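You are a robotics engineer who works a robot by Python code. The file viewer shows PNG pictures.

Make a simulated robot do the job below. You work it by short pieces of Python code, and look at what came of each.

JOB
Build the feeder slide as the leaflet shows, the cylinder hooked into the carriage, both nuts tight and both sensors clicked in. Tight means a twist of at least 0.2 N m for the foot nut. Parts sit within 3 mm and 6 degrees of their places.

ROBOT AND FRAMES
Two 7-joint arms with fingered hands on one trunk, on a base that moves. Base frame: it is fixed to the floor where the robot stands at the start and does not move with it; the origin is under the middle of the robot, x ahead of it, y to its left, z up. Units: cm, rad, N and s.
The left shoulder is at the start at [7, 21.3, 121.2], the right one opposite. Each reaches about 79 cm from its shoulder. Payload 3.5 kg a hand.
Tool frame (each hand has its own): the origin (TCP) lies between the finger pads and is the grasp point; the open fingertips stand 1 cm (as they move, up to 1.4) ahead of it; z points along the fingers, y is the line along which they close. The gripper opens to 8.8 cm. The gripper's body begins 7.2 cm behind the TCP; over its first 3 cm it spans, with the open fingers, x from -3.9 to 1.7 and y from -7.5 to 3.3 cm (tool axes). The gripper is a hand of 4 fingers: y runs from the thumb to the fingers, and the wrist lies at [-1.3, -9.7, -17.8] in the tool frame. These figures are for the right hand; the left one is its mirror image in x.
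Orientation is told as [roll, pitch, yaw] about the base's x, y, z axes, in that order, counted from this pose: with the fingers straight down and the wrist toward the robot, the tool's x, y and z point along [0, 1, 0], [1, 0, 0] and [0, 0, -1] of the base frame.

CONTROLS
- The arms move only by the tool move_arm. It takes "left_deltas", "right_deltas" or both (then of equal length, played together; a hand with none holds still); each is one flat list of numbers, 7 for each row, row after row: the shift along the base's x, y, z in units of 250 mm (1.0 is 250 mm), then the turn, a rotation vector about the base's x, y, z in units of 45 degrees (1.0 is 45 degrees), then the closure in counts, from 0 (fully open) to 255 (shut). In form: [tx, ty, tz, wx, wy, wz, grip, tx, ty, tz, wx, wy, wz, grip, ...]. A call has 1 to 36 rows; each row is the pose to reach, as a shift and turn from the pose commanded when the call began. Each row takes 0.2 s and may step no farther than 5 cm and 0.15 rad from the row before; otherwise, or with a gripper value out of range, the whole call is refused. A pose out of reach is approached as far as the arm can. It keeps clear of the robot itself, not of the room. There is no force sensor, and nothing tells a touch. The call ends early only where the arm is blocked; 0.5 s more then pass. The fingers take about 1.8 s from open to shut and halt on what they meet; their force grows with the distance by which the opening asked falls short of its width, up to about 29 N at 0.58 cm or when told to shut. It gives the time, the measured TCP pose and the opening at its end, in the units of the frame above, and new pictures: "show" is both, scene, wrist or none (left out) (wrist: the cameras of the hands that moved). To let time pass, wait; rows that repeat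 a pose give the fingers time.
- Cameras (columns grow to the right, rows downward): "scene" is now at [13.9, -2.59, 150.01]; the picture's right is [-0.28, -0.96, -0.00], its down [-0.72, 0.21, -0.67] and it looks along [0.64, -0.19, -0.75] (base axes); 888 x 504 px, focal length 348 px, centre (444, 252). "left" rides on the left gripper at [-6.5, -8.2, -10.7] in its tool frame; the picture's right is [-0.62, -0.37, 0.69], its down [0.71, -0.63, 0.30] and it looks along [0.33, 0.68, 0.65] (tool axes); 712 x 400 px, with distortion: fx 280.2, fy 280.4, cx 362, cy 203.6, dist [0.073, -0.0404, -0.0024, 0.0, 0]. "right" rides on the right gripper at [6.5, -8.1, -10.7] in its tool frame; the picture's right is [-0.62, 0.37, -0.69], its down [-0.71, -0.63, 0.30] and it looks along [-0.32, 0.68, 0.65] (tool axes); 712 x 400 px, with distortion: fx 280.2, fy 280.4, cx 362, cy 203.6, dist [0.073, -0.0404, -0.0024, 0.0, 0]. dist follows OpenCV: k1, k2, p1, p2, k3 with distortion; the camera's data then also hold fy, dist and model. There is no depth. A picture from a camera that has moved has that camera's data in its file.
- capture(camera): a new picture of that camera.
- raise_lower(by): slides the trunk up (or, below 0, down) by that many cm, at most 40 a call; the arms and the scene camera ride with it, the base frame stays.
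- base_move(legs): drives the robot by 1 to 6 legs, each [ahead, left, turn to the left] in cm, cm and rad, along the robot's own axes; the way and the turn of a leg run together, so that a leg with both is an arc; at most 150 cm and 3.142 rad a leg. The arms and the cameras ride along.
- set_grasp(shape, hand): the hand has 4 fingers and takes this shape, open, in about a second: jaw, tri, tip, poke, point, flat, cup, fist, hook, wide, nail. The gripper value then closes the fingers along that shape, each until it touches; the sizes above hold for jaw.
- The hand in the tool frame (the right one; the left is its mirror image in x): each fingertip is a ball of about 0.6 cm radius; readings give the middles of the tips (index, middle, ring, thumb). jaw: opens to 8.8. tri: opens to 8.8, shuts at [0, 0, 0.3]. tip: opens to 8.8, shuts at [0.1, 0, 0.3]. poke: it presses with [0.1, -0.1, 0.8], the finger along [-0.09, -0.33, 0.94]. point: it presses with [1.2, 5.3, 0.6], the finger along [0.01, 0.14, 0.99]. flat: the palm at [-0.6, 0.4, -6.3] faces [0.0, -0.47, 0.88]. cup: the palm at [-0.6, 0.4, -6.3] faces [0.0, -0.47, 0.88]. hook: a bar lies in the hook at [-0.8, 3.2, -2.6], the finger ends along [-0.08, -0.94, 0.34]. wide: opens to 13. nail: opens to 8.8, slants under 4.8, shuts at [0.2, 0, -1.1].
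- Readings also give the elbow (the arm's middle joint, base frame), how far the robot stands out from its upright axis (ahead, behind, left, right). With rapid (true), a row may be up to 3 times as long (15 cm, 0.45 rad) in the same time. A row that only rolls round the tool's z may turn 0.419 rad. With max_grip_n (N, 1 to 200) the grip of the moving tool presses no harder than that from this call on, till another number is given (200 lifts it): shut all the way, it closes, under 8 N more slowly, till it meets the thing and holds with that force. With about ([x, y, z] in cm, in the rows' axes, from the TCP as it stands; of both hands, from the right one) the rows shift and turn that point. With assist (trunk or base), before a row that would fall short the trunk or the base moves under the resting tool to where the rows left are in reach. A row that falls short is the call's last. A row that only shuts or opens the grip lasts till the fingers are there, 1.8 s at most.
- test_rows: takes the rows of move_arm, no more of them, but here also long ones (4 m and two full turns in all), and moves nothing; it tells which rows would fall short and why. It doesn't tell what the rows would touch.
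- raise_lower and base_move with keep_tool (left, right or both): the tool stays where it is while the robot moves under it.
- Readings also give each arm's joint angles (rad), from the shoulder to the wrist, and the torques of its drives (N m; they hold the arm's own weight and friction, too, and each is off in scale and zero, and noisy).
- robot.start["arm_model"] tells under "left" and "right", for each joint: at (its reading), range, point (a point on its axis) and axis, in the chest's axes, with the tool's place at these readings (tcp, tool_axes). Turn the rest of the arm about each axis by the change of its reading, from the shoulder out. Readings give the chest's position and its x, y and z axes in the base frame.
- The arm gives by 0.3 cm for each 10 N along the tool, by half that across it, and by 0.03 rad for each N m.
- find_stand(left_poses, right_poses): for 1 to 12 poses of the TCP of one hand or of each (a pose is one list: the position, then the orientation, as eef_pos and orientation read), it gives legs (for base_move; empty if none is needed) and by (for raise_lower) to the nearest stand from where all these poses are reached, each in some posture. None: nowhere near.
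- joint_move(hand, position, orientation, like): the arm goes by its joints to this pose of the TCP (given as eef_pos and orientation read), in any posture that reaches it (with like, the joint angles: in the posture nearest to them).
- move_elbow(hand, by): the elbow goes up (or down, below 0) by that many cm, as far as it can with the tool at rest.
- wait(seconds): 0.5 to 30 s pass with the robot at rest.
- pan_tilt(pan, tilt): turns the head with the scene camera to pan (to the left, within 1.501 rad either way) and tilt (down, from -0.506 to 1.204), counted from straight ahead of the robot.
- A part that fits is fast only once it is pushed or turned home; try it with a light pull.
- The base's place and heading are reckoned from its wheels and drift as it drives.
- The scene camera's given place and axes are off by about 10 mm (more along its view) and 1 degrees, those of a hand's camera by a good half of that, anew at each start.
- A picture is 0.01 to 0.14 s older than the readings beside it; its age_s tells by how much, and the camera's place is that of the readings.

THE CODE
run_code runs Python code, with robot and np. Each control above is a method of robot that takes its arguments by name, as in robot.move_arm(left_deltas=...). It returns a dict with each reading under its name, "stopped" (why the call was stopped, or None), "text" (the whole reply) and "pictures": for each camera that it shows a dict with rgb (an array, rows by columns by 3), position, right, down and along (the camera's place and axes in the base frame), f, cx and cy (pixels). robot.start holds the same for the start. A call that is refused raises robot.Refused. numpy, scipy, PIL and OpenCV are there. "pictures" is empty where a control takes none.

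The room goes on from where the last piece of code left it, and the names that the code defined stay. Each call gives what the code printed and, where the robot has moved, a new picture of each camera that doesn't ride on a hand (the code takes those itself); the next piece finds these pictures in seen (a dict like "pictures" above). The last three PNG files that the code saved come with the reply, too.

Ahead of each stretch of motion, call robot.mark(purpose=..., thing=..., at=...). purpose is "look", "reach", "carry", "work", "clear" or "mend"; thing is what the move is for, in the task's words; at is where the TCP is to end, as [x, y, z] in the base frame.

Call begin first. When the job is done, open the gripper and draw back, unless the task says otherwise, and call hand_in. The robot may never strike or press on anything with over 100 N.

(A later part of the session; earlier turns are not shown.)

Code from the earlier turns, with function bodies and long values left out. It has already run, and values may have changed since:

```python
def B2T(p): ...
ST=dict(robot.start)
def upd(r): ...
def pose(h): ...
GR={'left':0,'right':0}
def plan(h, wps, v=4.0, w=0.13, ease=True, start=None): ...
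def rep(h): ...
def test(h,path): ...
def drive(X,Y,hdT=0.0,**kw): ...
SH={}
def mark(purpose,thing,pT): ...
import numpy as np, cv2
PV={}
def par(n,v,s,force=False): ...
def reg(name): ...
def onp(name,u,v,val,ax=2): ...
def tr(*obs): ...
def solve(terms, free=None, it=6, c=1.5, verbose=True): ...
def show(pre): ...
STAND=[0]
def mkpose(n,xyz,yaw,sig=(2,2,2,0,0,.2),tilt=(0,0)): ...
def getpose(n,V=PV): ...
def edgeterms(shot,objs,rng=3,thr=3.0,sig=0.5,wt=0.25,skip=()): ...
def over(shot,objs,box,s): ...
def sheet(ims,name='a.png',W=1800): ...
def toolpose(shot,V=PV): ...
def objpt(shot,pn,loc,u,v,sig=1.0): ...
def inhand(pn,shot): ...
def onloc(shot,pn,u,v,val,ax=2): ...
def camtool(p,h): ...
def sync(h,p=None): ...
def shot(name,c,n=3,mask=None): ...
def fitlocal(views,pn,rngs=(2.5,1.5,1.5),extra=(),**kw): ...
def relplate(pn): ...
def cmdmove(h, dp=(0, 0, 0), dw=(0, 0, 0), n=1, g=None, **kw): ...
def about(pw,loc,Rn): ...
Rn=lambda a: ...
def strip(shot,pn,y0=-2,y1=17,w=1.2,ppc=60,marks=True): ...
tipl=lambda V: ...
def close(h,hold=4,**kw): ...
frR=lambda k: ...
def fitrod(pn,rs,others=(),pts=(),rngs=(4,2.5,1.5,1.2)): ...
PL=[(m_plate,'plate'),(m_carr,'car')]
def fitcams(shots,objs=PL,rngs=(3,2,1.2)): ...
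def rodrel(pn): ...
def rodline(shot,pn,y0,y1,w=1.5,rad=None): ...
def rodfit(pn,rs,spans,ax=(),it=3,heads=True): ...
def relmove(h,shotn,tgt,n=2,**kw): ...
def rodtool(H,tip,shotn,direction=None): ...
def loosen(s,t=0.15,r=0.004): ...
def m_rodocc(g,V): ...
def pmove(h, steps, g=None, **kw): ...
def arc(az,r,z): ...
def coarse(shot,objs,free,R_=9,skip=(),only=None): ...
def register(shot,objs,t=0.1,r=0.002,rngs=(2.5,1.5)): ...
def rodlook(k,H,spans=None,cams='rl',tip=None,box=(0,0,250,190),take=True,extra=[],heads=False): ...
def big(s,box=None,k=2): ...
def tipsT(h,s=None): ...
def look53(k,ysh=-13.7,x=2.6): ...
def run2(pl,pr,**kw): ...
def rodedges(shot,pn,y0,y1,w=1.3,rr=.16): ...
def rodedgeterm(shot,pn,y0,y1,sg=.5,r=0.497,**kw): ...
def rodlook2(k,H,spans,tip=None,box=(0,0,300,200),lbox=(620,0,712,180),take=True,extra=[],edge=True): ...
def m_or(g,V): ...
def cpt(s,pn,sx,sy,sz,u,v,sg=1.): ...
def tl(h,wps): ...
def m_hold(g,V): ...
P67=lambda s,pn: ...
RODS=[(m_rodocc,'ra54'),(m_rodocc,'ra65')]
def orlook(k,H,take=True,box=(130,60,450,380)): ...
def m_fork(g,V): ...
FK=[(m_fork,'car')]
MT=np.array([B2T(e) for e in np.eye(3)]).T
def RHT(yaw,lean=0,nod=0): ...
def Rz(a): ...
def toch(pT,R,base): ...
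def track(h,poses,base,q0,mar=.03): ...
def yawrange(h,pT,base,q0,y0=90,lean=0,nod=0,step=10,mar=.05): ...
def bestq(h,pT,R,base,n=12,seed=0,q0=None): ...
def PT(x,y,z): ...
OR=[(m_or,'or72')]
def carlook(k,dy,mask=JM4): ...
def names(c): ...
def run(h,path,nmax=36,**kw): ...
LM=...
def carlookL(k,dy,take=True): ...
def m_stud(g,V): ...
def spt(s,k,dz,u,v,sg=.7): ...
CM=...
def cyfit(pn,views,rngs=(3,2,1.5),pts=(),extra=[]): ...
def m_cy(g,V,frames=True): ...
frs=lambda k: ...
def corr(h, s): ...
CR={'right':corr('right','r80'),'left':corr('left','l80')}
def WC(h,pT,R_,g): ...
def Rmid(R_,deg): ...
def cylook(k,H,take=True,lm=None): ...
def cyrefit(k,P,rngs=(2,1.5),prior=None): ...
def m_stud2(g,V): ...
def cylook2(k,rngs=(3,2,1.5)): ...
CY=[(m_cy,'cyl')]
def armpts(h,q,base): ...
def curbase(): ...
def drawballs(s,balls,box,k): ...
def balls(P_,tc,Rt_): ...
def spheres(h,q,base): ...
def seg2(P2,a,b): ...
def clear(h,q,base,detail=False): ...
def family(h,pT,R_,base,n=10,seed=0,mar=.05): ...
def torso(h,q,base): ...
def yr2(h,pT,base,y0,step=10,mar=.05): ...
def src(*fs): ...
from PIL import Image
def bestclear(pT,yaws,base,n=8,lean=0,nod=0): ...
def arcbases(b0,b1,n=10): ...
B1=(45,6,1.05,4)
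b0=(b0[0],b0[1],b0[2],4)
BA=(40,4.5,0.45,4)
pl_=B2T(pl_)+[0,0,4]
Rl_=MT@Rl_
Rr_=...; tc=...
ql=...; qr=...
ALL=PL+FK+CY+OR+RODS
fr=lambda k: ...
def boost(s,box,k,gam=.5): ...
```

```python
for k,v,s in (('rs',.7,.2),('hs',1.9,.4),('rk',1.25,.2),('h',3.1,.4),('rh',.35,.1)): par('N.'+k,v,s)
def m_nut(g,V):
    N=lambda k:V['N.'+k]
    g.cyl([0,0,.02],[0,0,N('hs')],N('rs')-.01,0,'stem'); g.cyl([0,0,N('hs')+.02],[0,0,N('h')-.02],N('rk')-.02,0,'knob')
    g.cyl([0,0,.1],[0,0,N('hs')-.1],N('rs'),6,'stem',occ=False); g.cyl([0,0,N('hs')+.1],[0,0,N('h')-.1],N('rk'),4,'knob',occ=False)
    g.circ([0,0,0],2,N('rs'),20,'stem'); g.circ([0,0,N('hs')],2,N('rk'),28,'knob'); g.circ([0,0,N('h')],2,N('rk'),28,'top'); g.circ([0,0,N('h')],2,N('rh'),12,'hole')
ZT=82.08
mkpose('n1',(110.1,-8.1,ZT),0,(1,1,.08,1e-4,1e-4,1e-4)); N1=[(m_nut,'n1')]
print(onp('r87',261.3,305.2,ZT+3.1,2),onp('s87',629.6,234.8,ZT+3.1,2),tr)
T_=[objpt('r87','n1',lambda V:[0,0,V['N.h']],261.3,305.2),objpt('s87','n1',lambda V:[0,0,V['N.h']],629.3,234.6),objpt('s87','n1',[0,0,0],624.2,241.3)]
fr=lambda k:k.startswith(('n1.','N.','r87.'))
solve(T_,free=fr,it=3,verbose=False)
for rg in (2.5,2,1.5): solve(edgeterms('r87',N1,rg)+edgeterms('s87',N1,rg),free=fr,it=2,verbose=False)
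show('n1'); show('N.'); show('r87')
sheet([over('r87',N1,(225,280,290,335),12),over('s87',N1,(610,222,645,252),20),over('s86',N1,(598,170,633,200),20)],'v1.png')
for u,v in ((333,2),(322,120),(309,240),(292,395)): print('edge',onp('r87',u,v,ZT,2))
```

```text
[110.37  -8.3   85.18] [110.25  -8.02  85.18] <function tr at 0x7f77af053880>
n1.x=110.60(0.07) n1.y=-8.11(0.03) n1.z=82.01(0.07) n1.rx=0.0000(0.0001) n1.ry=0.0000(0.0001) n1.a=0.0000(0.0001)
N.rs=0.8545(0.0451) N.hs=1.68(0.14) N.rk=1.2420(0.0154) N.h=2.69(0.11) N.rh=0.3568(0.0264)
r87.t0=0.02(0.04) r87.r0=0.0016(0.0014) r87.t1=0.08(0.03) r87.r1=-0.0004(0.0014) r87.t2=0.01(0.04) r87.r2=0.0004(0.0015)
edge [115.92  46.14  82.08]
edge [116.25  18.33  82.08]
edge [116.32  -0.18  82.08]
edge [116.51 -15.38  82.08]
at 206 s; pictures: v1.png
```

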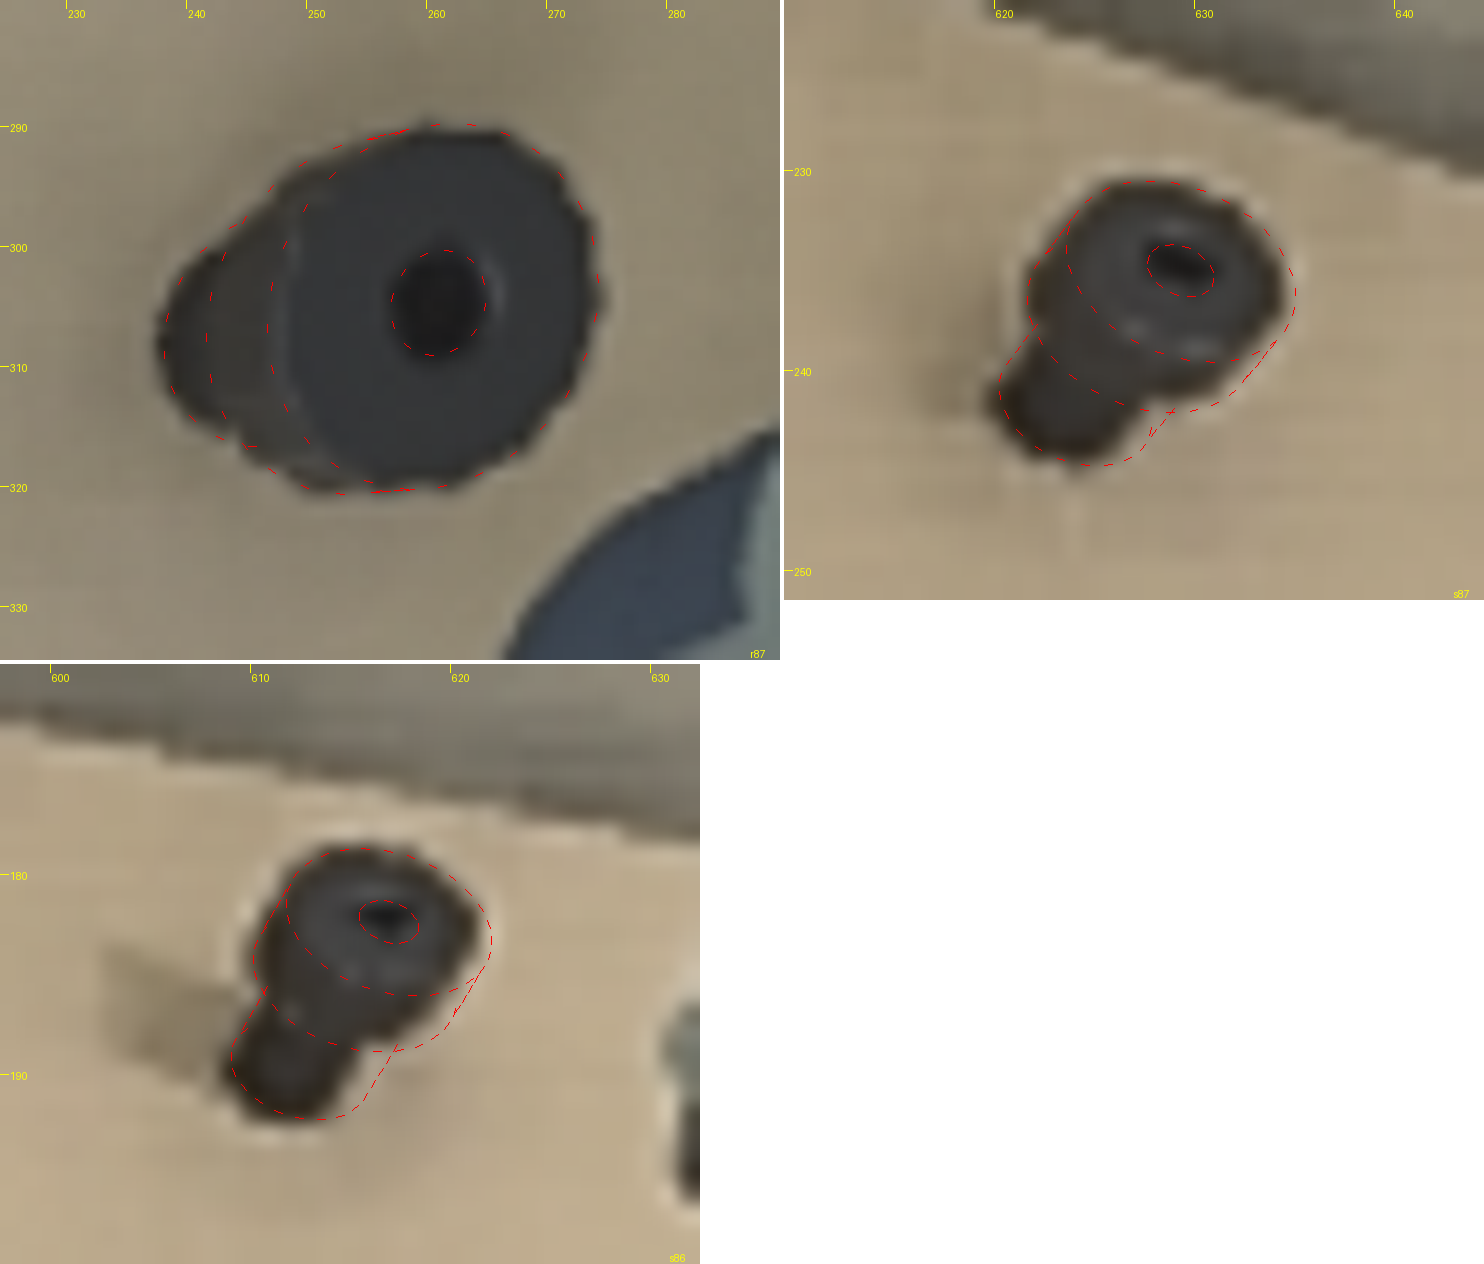

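```python
WALL=116.2
CR['right']=corr('right','r87')
path=plan('right',[WC('right',(110.5,-8.1,88.2),RHT(78),125)],v=3.5)
print([(B2T(p).round(1).tolist(),g) for p,R,g in path]); r=test('right',path+plan('right',[WC('right',(110.6,-8.1,84.0),RHT(78),125)],start=path[-1][:2]))
```

```text
[([108.0, -6.4, 97.6], 19), ([108.9, -6.9, 94.6], 53), ([109.8, -7.3, 91.6], 87), ([110.5, -7.7, 89.3], 113), ([110.8, -7.8, 88.3], 125)]
every row is in reach
right fingertips at the last pose, as now bent (base frame): [[103.8, -40.0, 83.7], [105.0, -40.7, 83.5], [103.3, -46.2, 88.6], [99.2, -48.8, 83.8]]
at 206 s; pictures: scene
```

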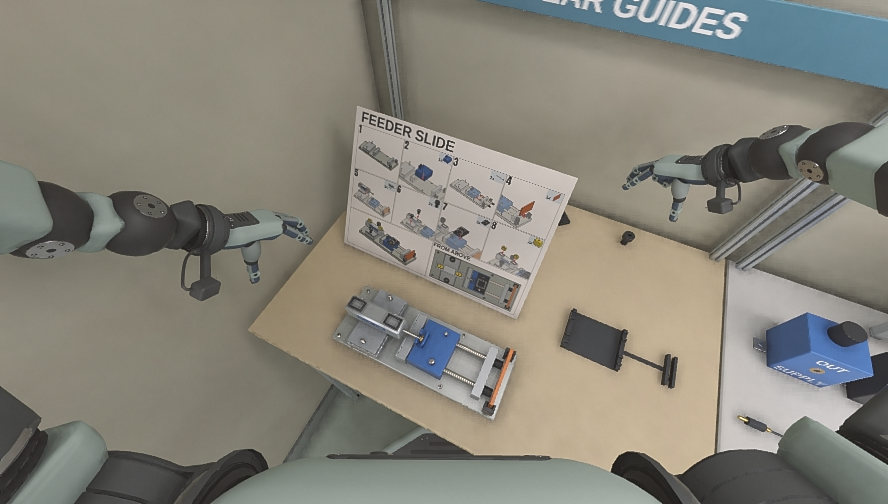

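```python
r=run('right',path)
shot('r88','right',3); shot('s88','scene',3); rep('right'); print(ST['right_fingertips'],ST['chest position'])
reg('r88'); reg('s88')
big('r88',None,2.2).save('v1.png')
over('r88',N1,(230,170,400,330),7).save('v2.png')
```

```text
right T [110.92  -7.74  88.15] rpy(deg) [ 0.2 -0.1 78.1] w 4.33 q [1.698, 0.815, 0.466, 0.866, -0.141, -0.864, -1.55] elbowT [ 84. -21. 121.] tau [13.36, -0.91, 2.3, -4.84, -0.58, 0.01, 0.0] t 207.6
right T [110.78  -8.01  88.13] rpy(deg) [ 0.1 -0.1 78. ] w 4.33 q [1.698, 0.815, 0.466, 0.866, -0.141, -0.864, -1.55] elbowT [ 84. -21. 121.] tau [13.36, -0.91, 2.3, -4.84, -0.58, 0.01, 0.0] t 207.6
[[0.68, 2.79, 0.26], [-0.71, 2.82, 0.37], [-2.16, -0.64, -4.72], [-0.02, -2.79, 0.27]] [40.11, -9.42, 120.76]
at 208 s; pictures: scene, v1.png, v2.png
```

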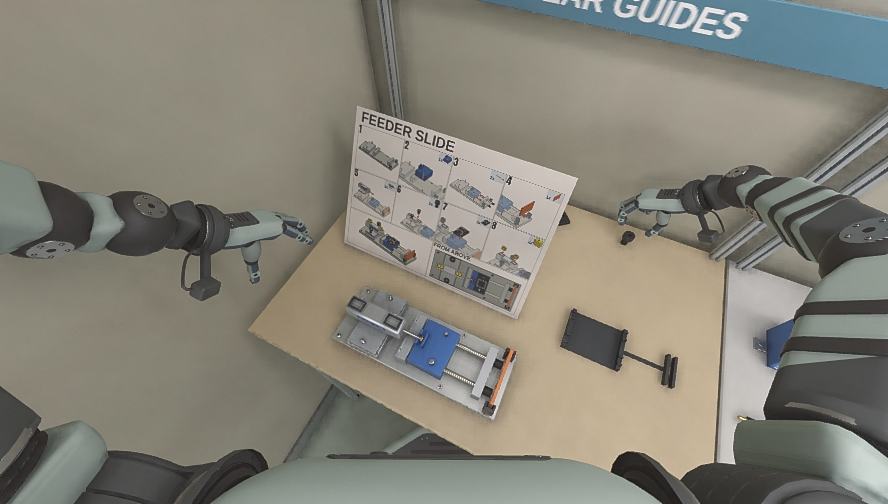

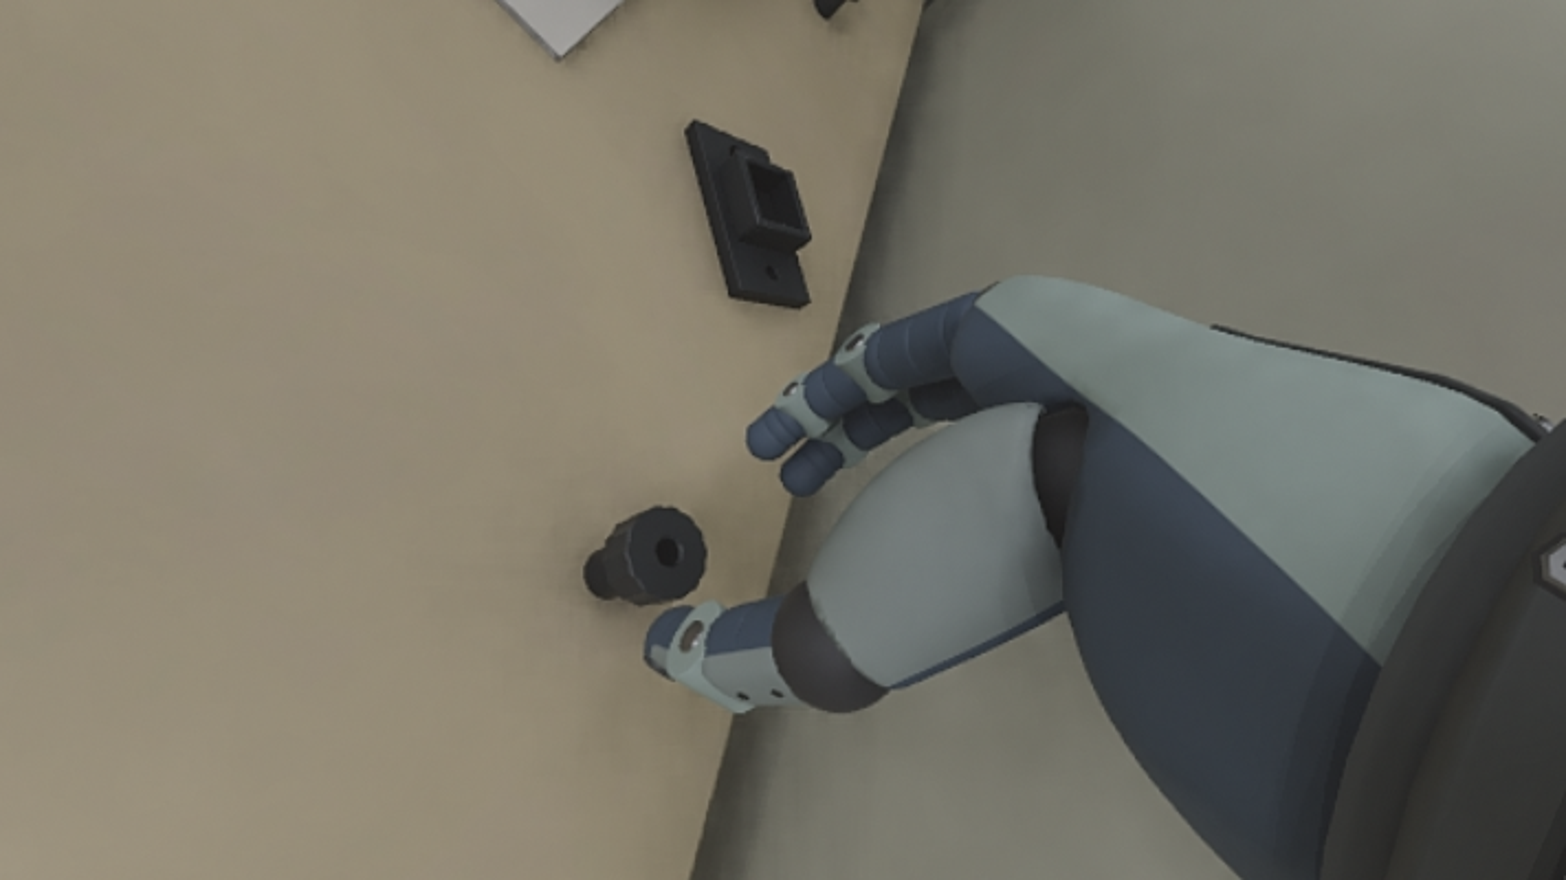

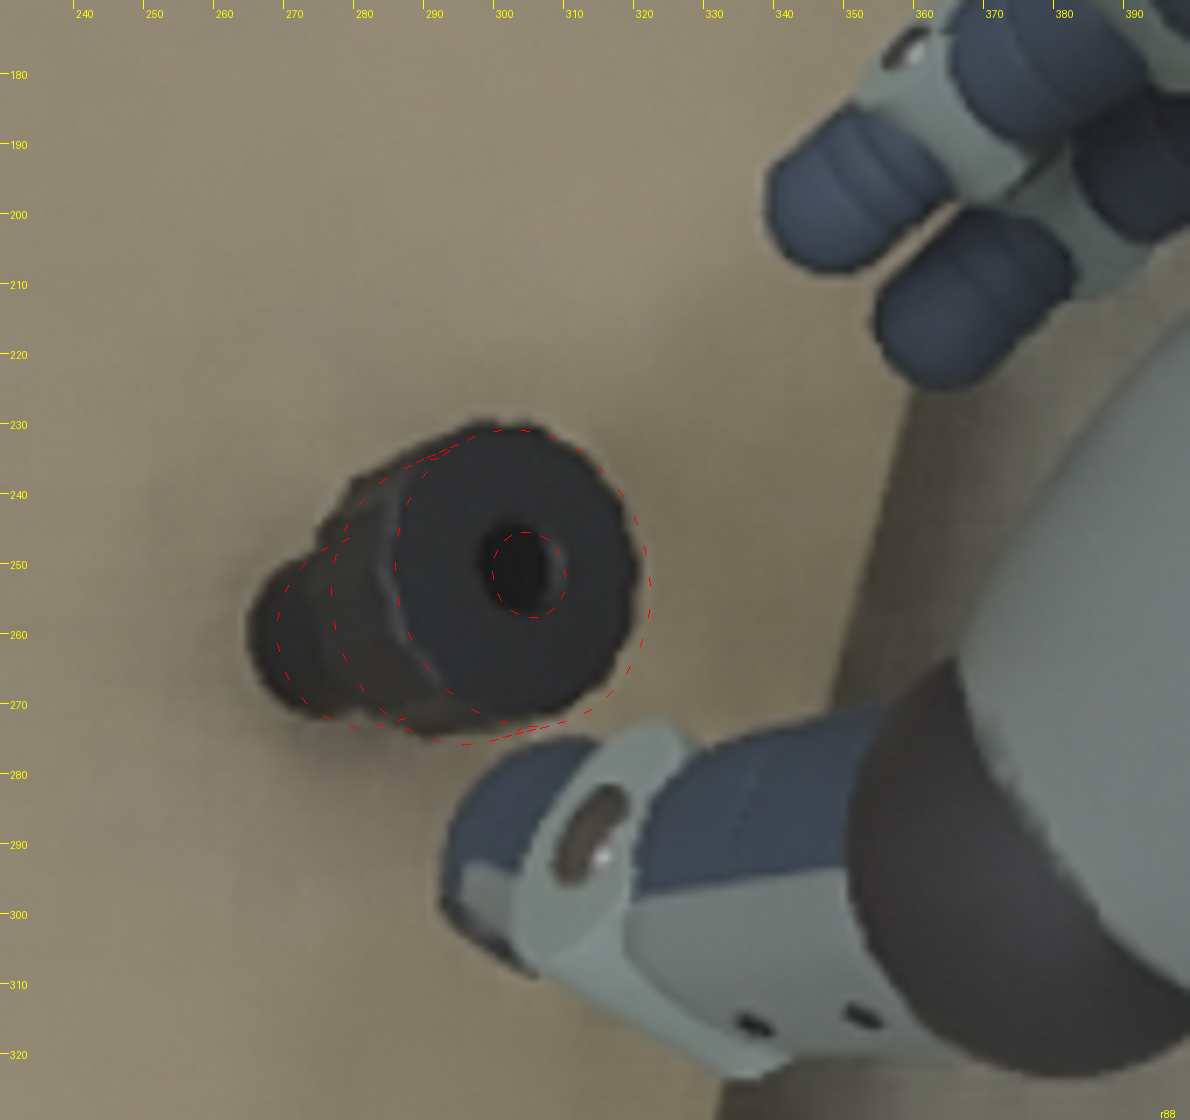

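```python
PV['N.rs']=.7; PV['N.h']=3.0; PV['N.hs']=1.8
for s in ('r87','r88'): loosen(s,.1,.002)
loosen('s87',.1,.003)
fr=lambda k:k.startswith(('n1.','N.','r87.','r88.','s87.'))
T_=[objpt('r87','n1',lambda V:[0,0,V['N.h']],261.3,305.2),objpt('r88','n1',lambda V:[0,0,V['N.h']],303.6,250.5),objpt('s87','n1',lambda V:[0,0,V['N.h']],629.3,234.6),objpt('s87','n1',[0,0,0],624.0,241.5),objpt('r88','n1',[0,0,0],275,260.5)]
solve(T_+edgeterms('s87',ALL,1.5),free=fr,it=3,verbose=False)
for rg in (2.5,2,1.5): solve(edgeterms('r87',N1,rg)+edgeterms('r88',N1,rg)+edgeterms('s87',N1+ALL,rg),free=fr,it=2,verbose=False)
show('n1'); show('N.'); show('r87'); show('r88'); show('s87')
sheet([over('r87',N1,(225,280,290,335),12),over('s87',N1,(610,222,645,252),20),over('r88',N1,(255,220,330,285),12)],'v1.png')
print(inhand('n1','r88')[1],toolpose('r88')[1])
```

```text
n1.x=110.39(0.08) n1.y=-8.10(0.05) n1.z=82.01(0.07) n1.rx=-0.0000(0.0001) n1.ry=0.0000(0.0001) n1.a=-0.0000(0.0001)
N.rs=0.7758(0.0263) N.hs=1.91(0.09) N.rk=1.2292(0.0110) N.h=2.97(0.07) N.rh=0.3536(0.0166)
r87.t0=-0.04(0.07) r87.r0=0.0008(0.0019) r87.t1=0.14(0.06) r87.r1=0.0003(0.0019) r87.t2=0.00(0.09) r87.r2=0.0001(0.0020)
r88.t0=0.06(0.07) r88.r0=0.0004(0.0020) r88.t1=0.15(0.07) r88.r1=-0.0002(0.0020) r88.t2=0.04(0.08) r88.r2=-0.0000(0.0020)
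s87.t0=-0.08(0.08) s87.r0=-0.0003(0.0013) s87.t1=0.09(0.08) s87.r1=0.0007(0.0012) s87.t2=0.03(0.06) s87.r2=-0.0012(0.0010)
[0.18070313 0.04775418 6.08851672] [110.57004248  -8.20383145  88.10214137]
at 208 s; pictures: v1.png
```

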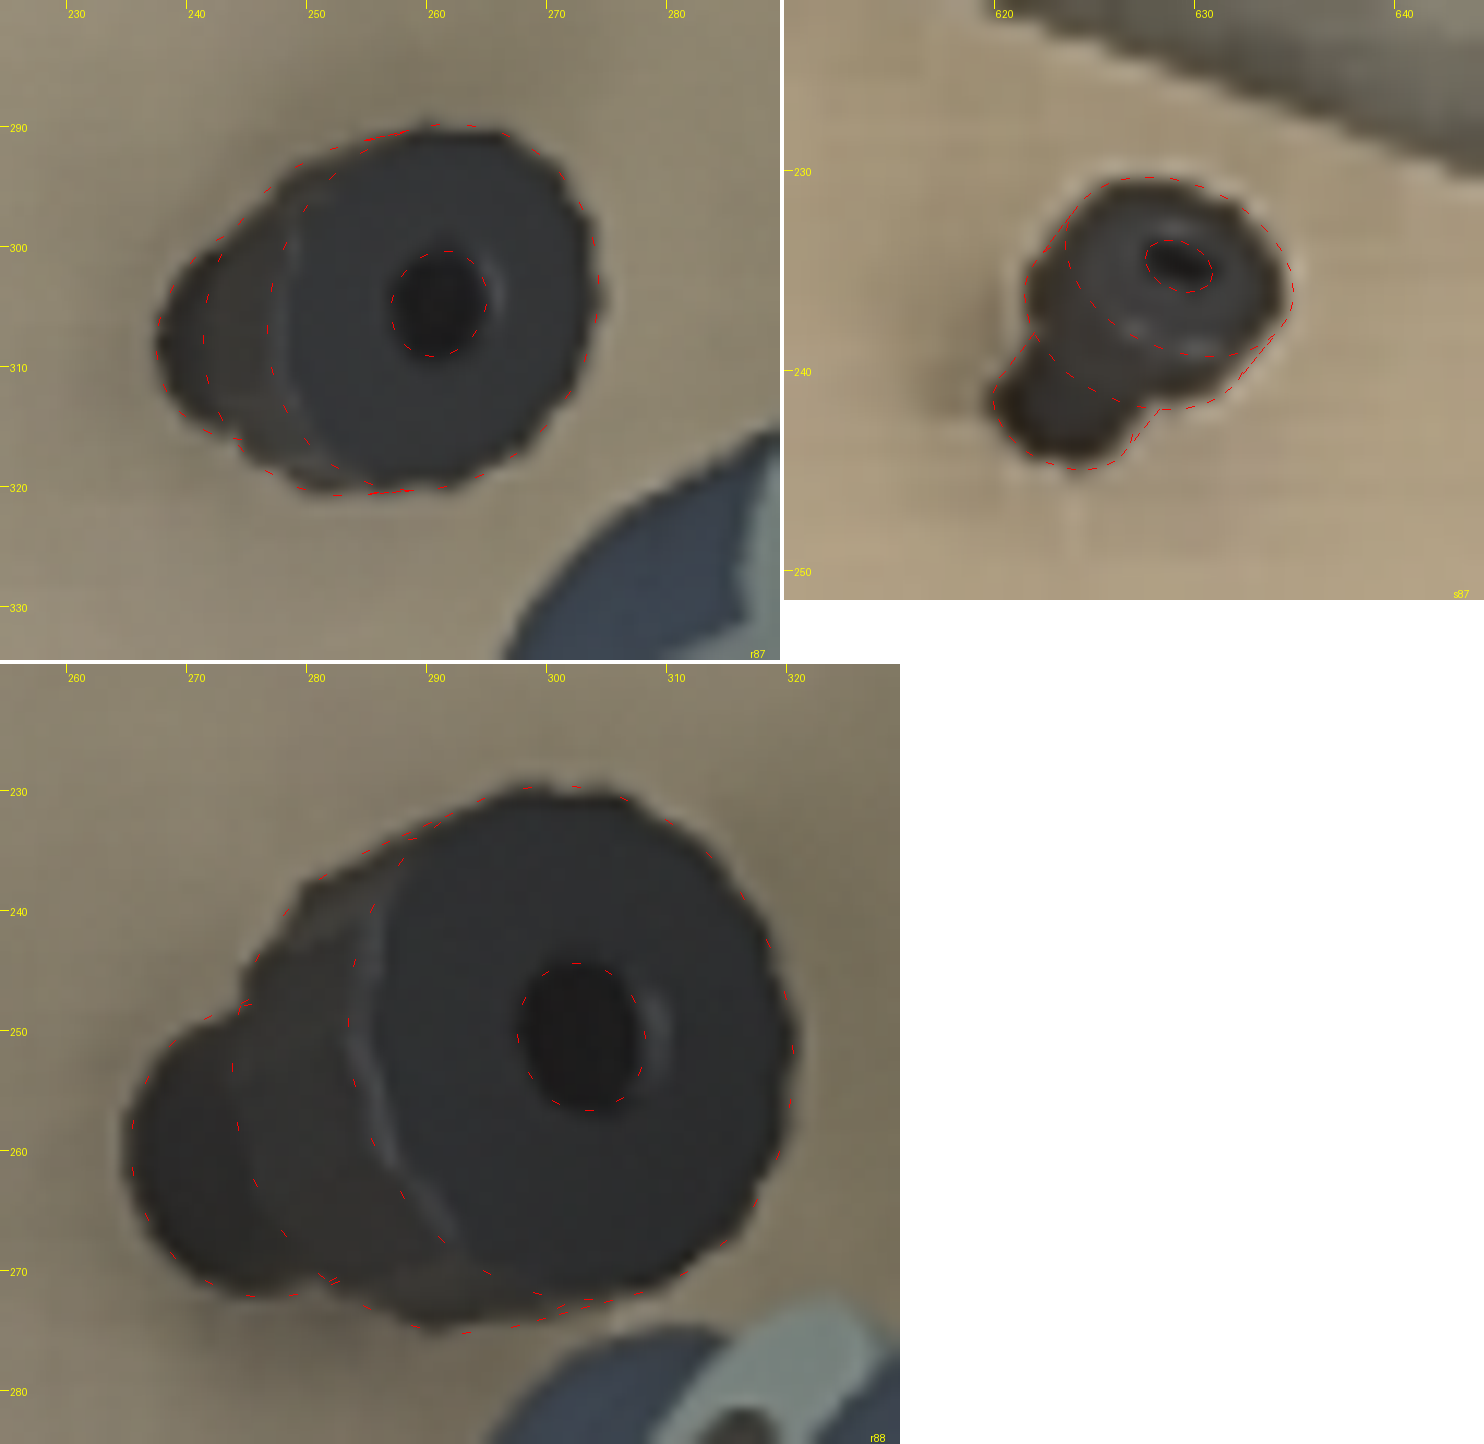

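```python
Rn,tn=getpose('n1'); Rg=RHT(78); tgt=(tn+[0,0,2.45+.3]-.07*Rg[:,1],Rg)
relmove('right','r88',tgt,n=3,g=140)
shot('r89','right',3); print(ST['right_fingertips']); loosen('r89',.1,.002)
for i in range(3): PV[f'r89.t{i}']=PV[f'r88.t{i}']
over('r89',N1,(270,170,420,330),7).save('v2.png'); print(inhand('n1','r89')[1])
```

```text
right T [110.55  -7.76  84.79] rpy(deg) [-0.   0.2 78.6] w 4.02 q [1.574, 0.787, 0.517, 0.784, -0.183, -0.859, -1.548] elbowT [ 85. -20. 118.] tau [14.33, -0.58, 1.95, -4.59, -0.45, 0.12, 0.06] t 209.2
[[0.81, 2.56, 0.23], [-0.71, 2.68, 0.28], [-2.16, -0.64, -4.72], [-0.01, -2.64, 0.24]]
[-0.08351051 -0.11695294  2.74256804]
at 209 s; pictures: scene, v2.png
```

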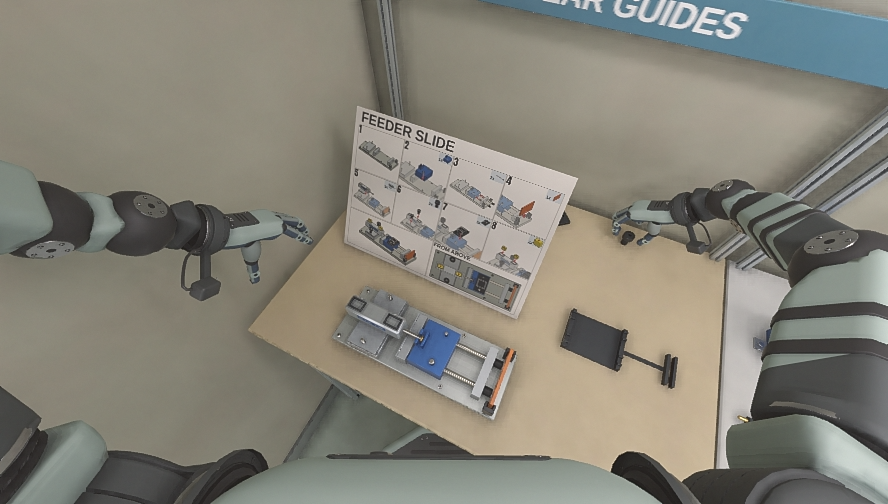

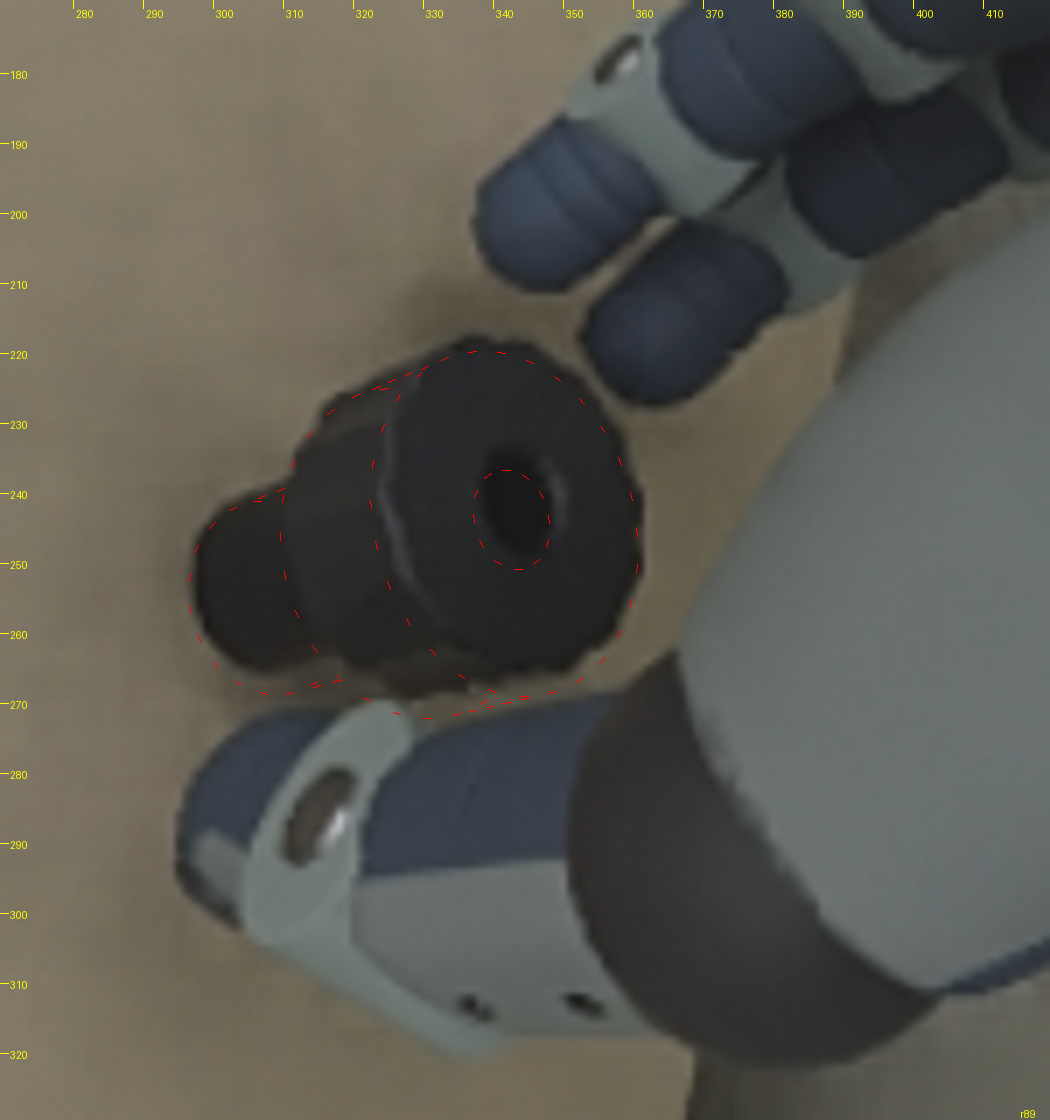

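```python
register('r89',N1,.15,.002); print(inhand('n1','r89')[1])
r=close('right',hold=2,max_grip_n=12)
shot('r90','right',3); loosen('r90',.1,.002)
for i in range(3): PV[f'r90.t{i}']=PV[f'r89.t{i}']; PV[f'r90.r{i}']=PV[f'r89.r{i}']
over('r90',N1,(270,170,420,330),7).save('v2.png'); print(inhand('n1','r90')[1])
```

```text
r89 shift [-2.  -0.5] [0.07 0.   0.04] [ 0.0002 -0.0002 -0.    ]
[-0.05009073  0.02444731  2.74512887]
right T [110.53  -7.75  84.75] rpy(deg) [ 0.   0.3 78.6] w 2.11 q [1.573, 0.787, 0.517, 0.784, -0.183, -0.859, -1.548] elbowT [ 85. -20. 118.] tau [14.23, -0.31, 1.98, -4.78, -0.55, 0.04, 0.07] t 211.1
[[0.63, 1.56, 0.28], [-0.72, 1.53, 0.23], [-2.07, -0.53, -5.15], [0.01, -1.63, 0.2]] None
[-0.07450053  0.01485692  2.71100197]
at 211 s; pictures: scene, v2.png
```

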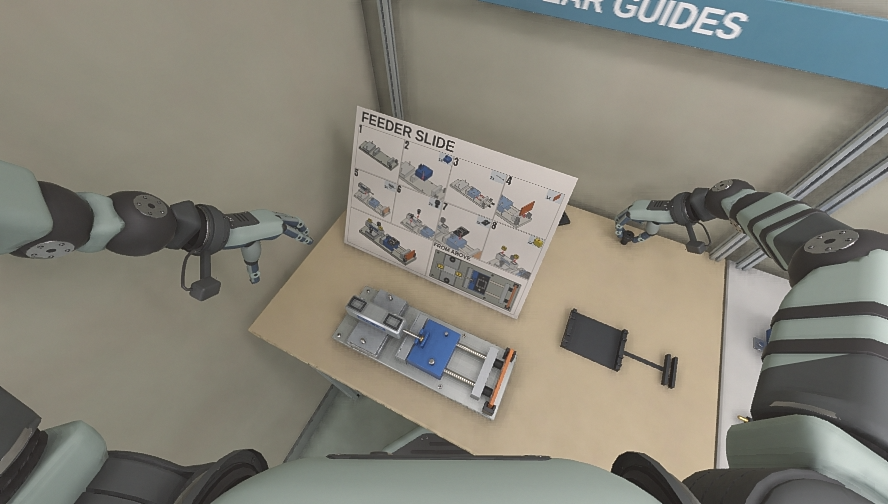

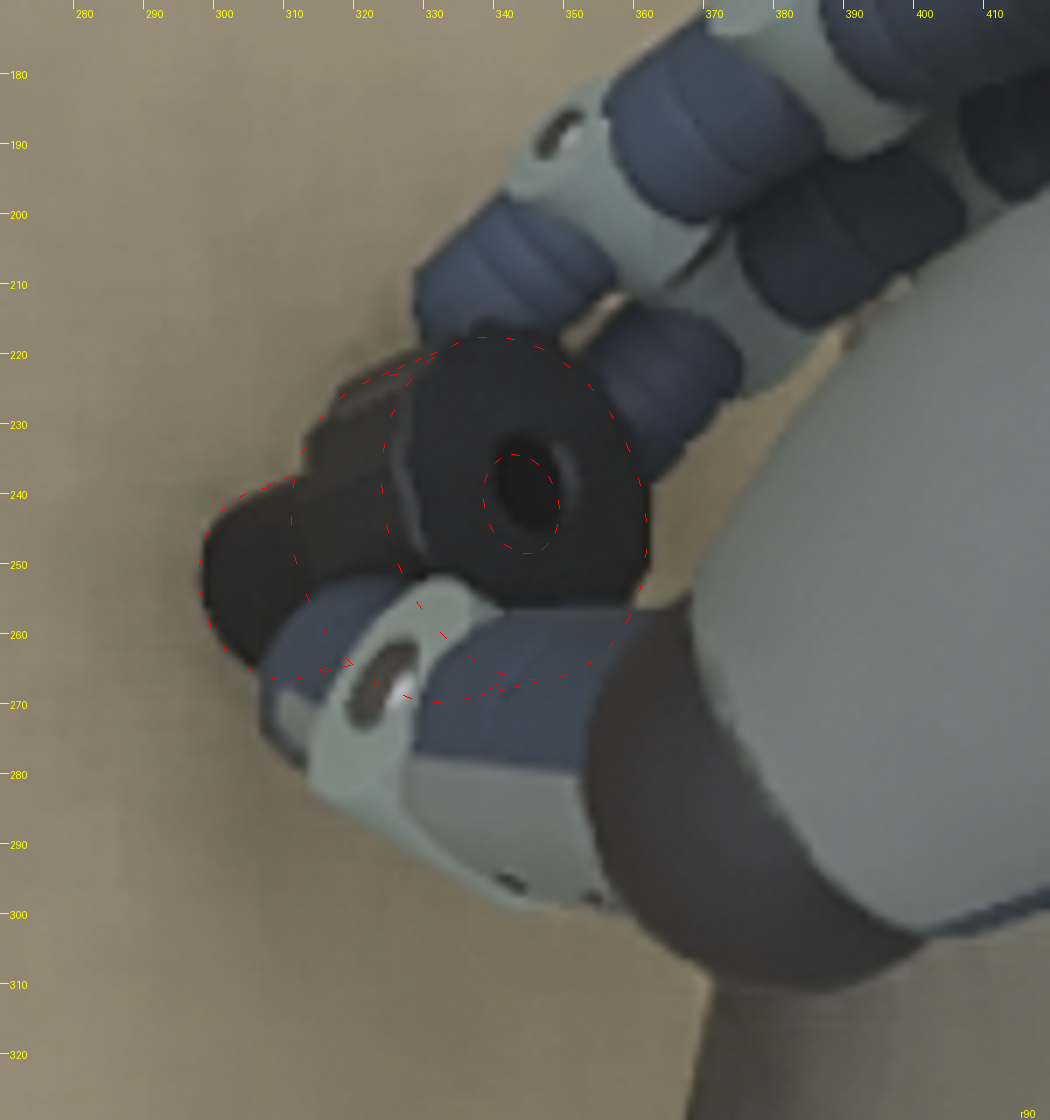

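```python
mark('carry','first thumb nut',(63.2,31.4,90))
CR['right']=corr('right','r90'); p0=toolpose('r90')[1]
path=plan('right',[WC('right',p0+[-.2,0,2],RHT(79),255),WC('right',(107.3,-5,92),RHT(98),255)],v=3.0)
print([(B2T(p).round(1).tolist(),g) for p,R,g in path]); r=run('right',path)
shot('r91','right',4); shot('s91','scene',2); print(ST['right_fingertips']); reg('r91')
big('r91',None,2.2).save('v1.png')
sheet([boost('r91',(290,0,450,110),8,.7),boost('r91',(285,190,385,290),8)],'v2.png')
```

```text
[([110.4, -7.8, 86.3], 255), ([109.9, -7.5, 88.5], 255), ([109.0, -6.5, 90.4], 255), ([108.0, -5.3, 91.6], 255), ([107.5, -4.7, 92.0], 255)]
right T [107.69  -4.51  92.2 ] rpy(deg) [-0.2 -0.2 98.3] w 1.9 q [1.854, 0.744, 0.323, 0.967, -0.223, -1.026, -1.677] elbowT [ 85. -19. 124.] tau [13.93, -2.7, 2.74, -5.42, -0.41, -0.11, 0.1] t 212.6
[[0.77, 1.5, 0.21], [-0.84, 1.47, 0.36], [-2.03, -0.42, -5.44], [-0.07, -1.51, 0.24]]
at 213 s; pictures: scene, v1.png, v2.png
```

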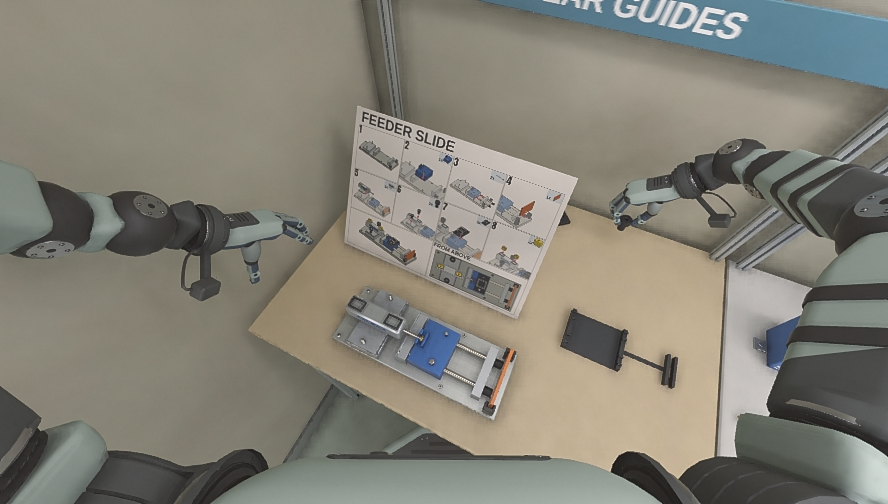

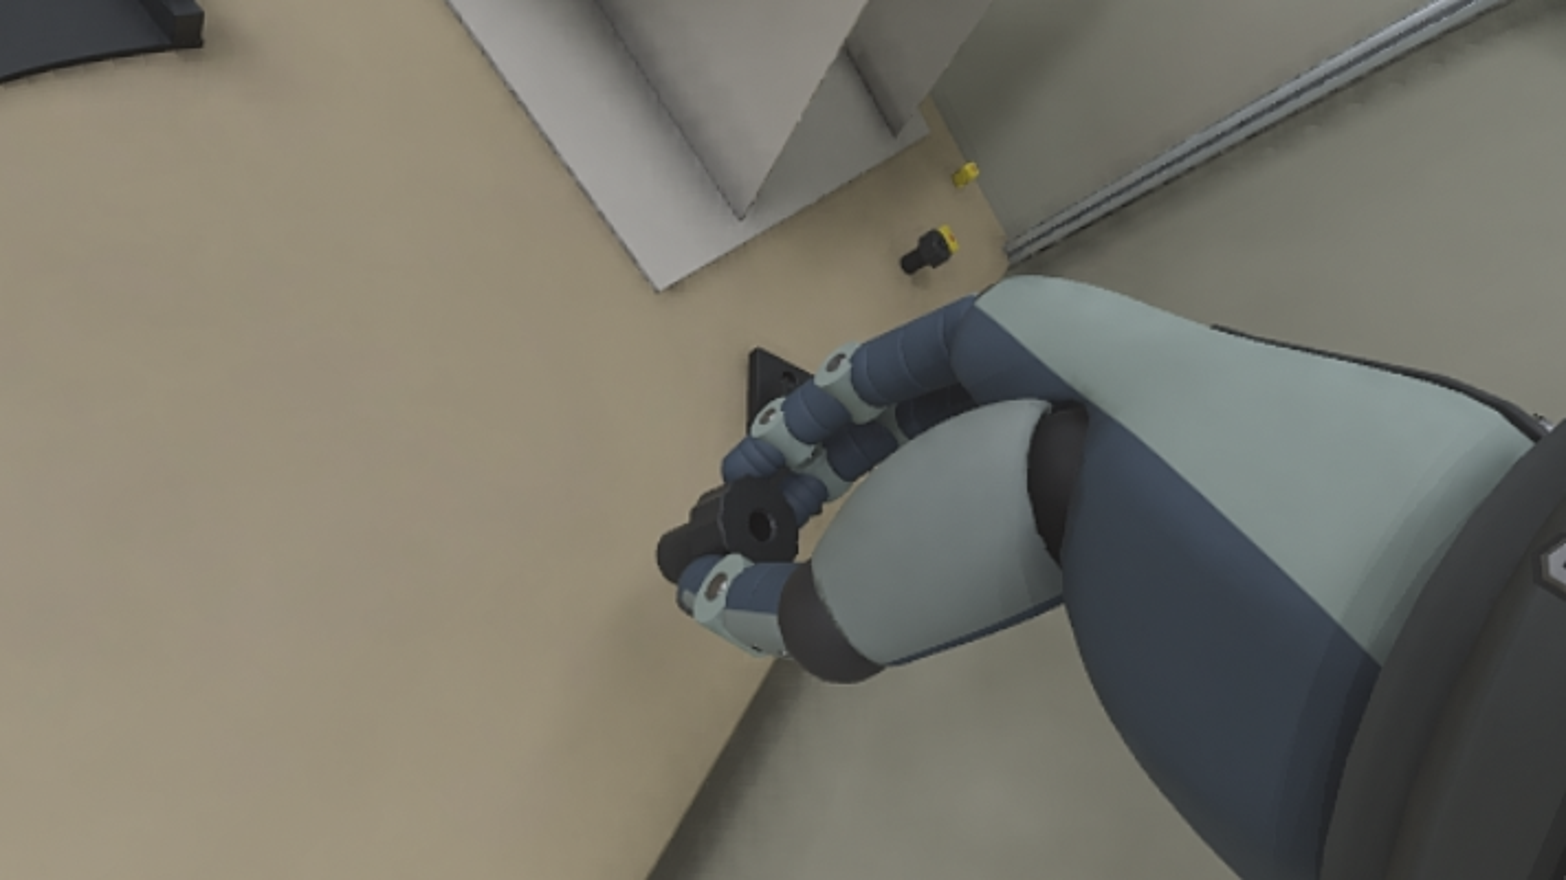

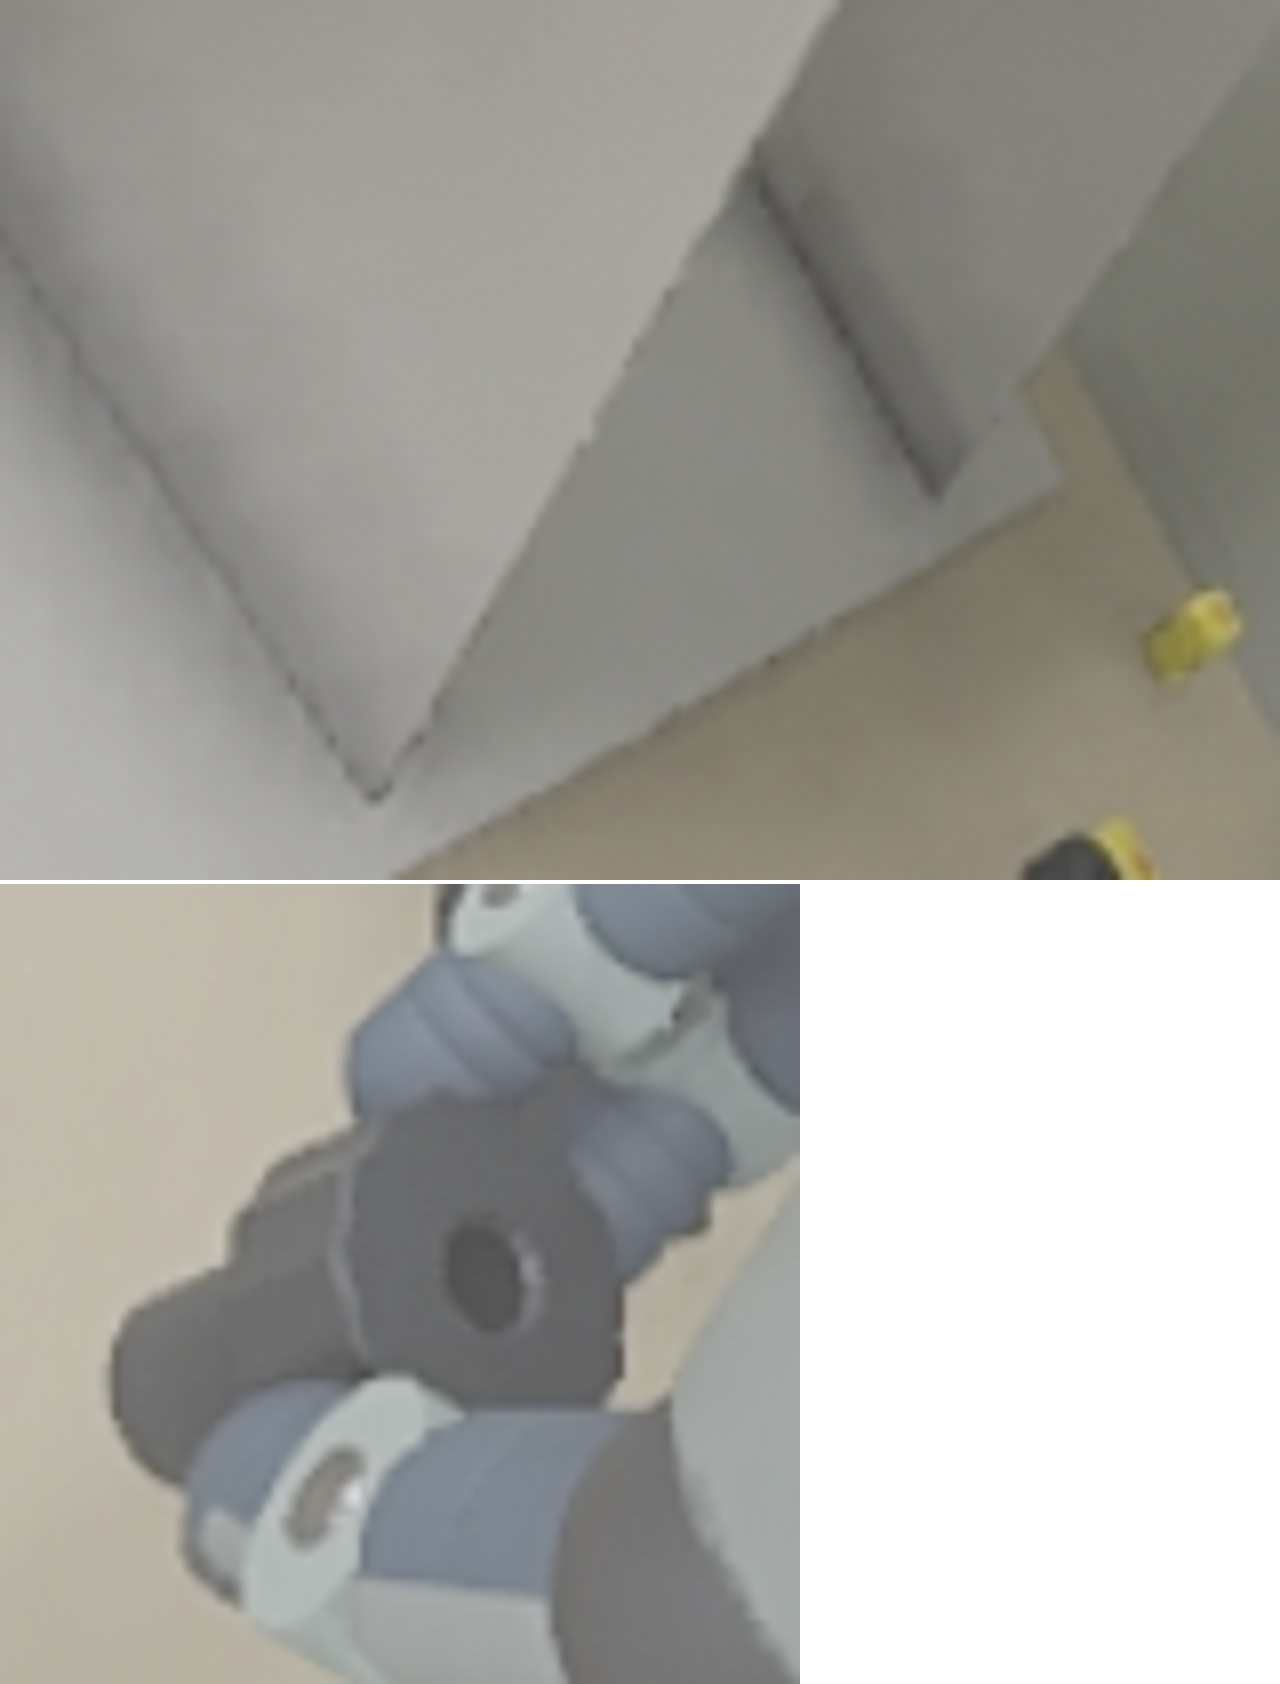

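```python
for i in range(3): PV[f'r91.t{i}']=PV[f'r88.t{i}']
print('sensor2',onp('r91',436.3,82.0,ZT,2),onp('r91',442.3,76.5,ZT+2.2,2))
print('nut2',onp('r91',412.8,120.2,ZT,2),'sens1 top',onp('r91',432.5,108,ZT+2.2,2))
print('rib1',onp('r91',336.8,99.7,82.3,2),'rib2',onp('r91',407,62,82.3,2),'base corners',onp('r91',299.5,132.5,82.2,2),onp('r91',422,60,82.2,2),'table corner',onp('r91',457,120,ZT,2),onp('r91',422,42,ZT,2))
def polymask(polys,shape=(400,712)):
    m=np.zeros(shape,np.uint8)
    for p in polys: cv2.fillPoly(m,[np.array(p,np.int32)],1)
    return m
print(type(CM),np.shape(CM) if not isinstance(CM,list) else CM)
sheet([boost('r91',(400,65,460,130),12,.7)],'v2.png')
```

```text
sensor2 [105.94  50.71  82.08] [105.63  48.49  84.28]
nut2 [108.09  31.59  82.08] sens1 top [108.54  35.81  84.28]
rib1 [99.69 16.1  82.3 ] rib2 [99.7 41.3 82.3] base corners [100.76   7.72  82.2 ] [100.71  49.1   82.2 ] table corner [115.16  50.61  82.08] [97.58 54.82 82.08]
<class 'list'> [[(343, 195), (350, 178), (385, 150), (445, 122), (712, 185), (712, 400), (590, 400), (485, 282), (400, 310), (385, 320), (355, 310), (310, 295), (297, 280), (302, 262), (330, 254), (365, 255), (378, 235), (360, 220)]]
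at 213 s; pictures: v2.png
```

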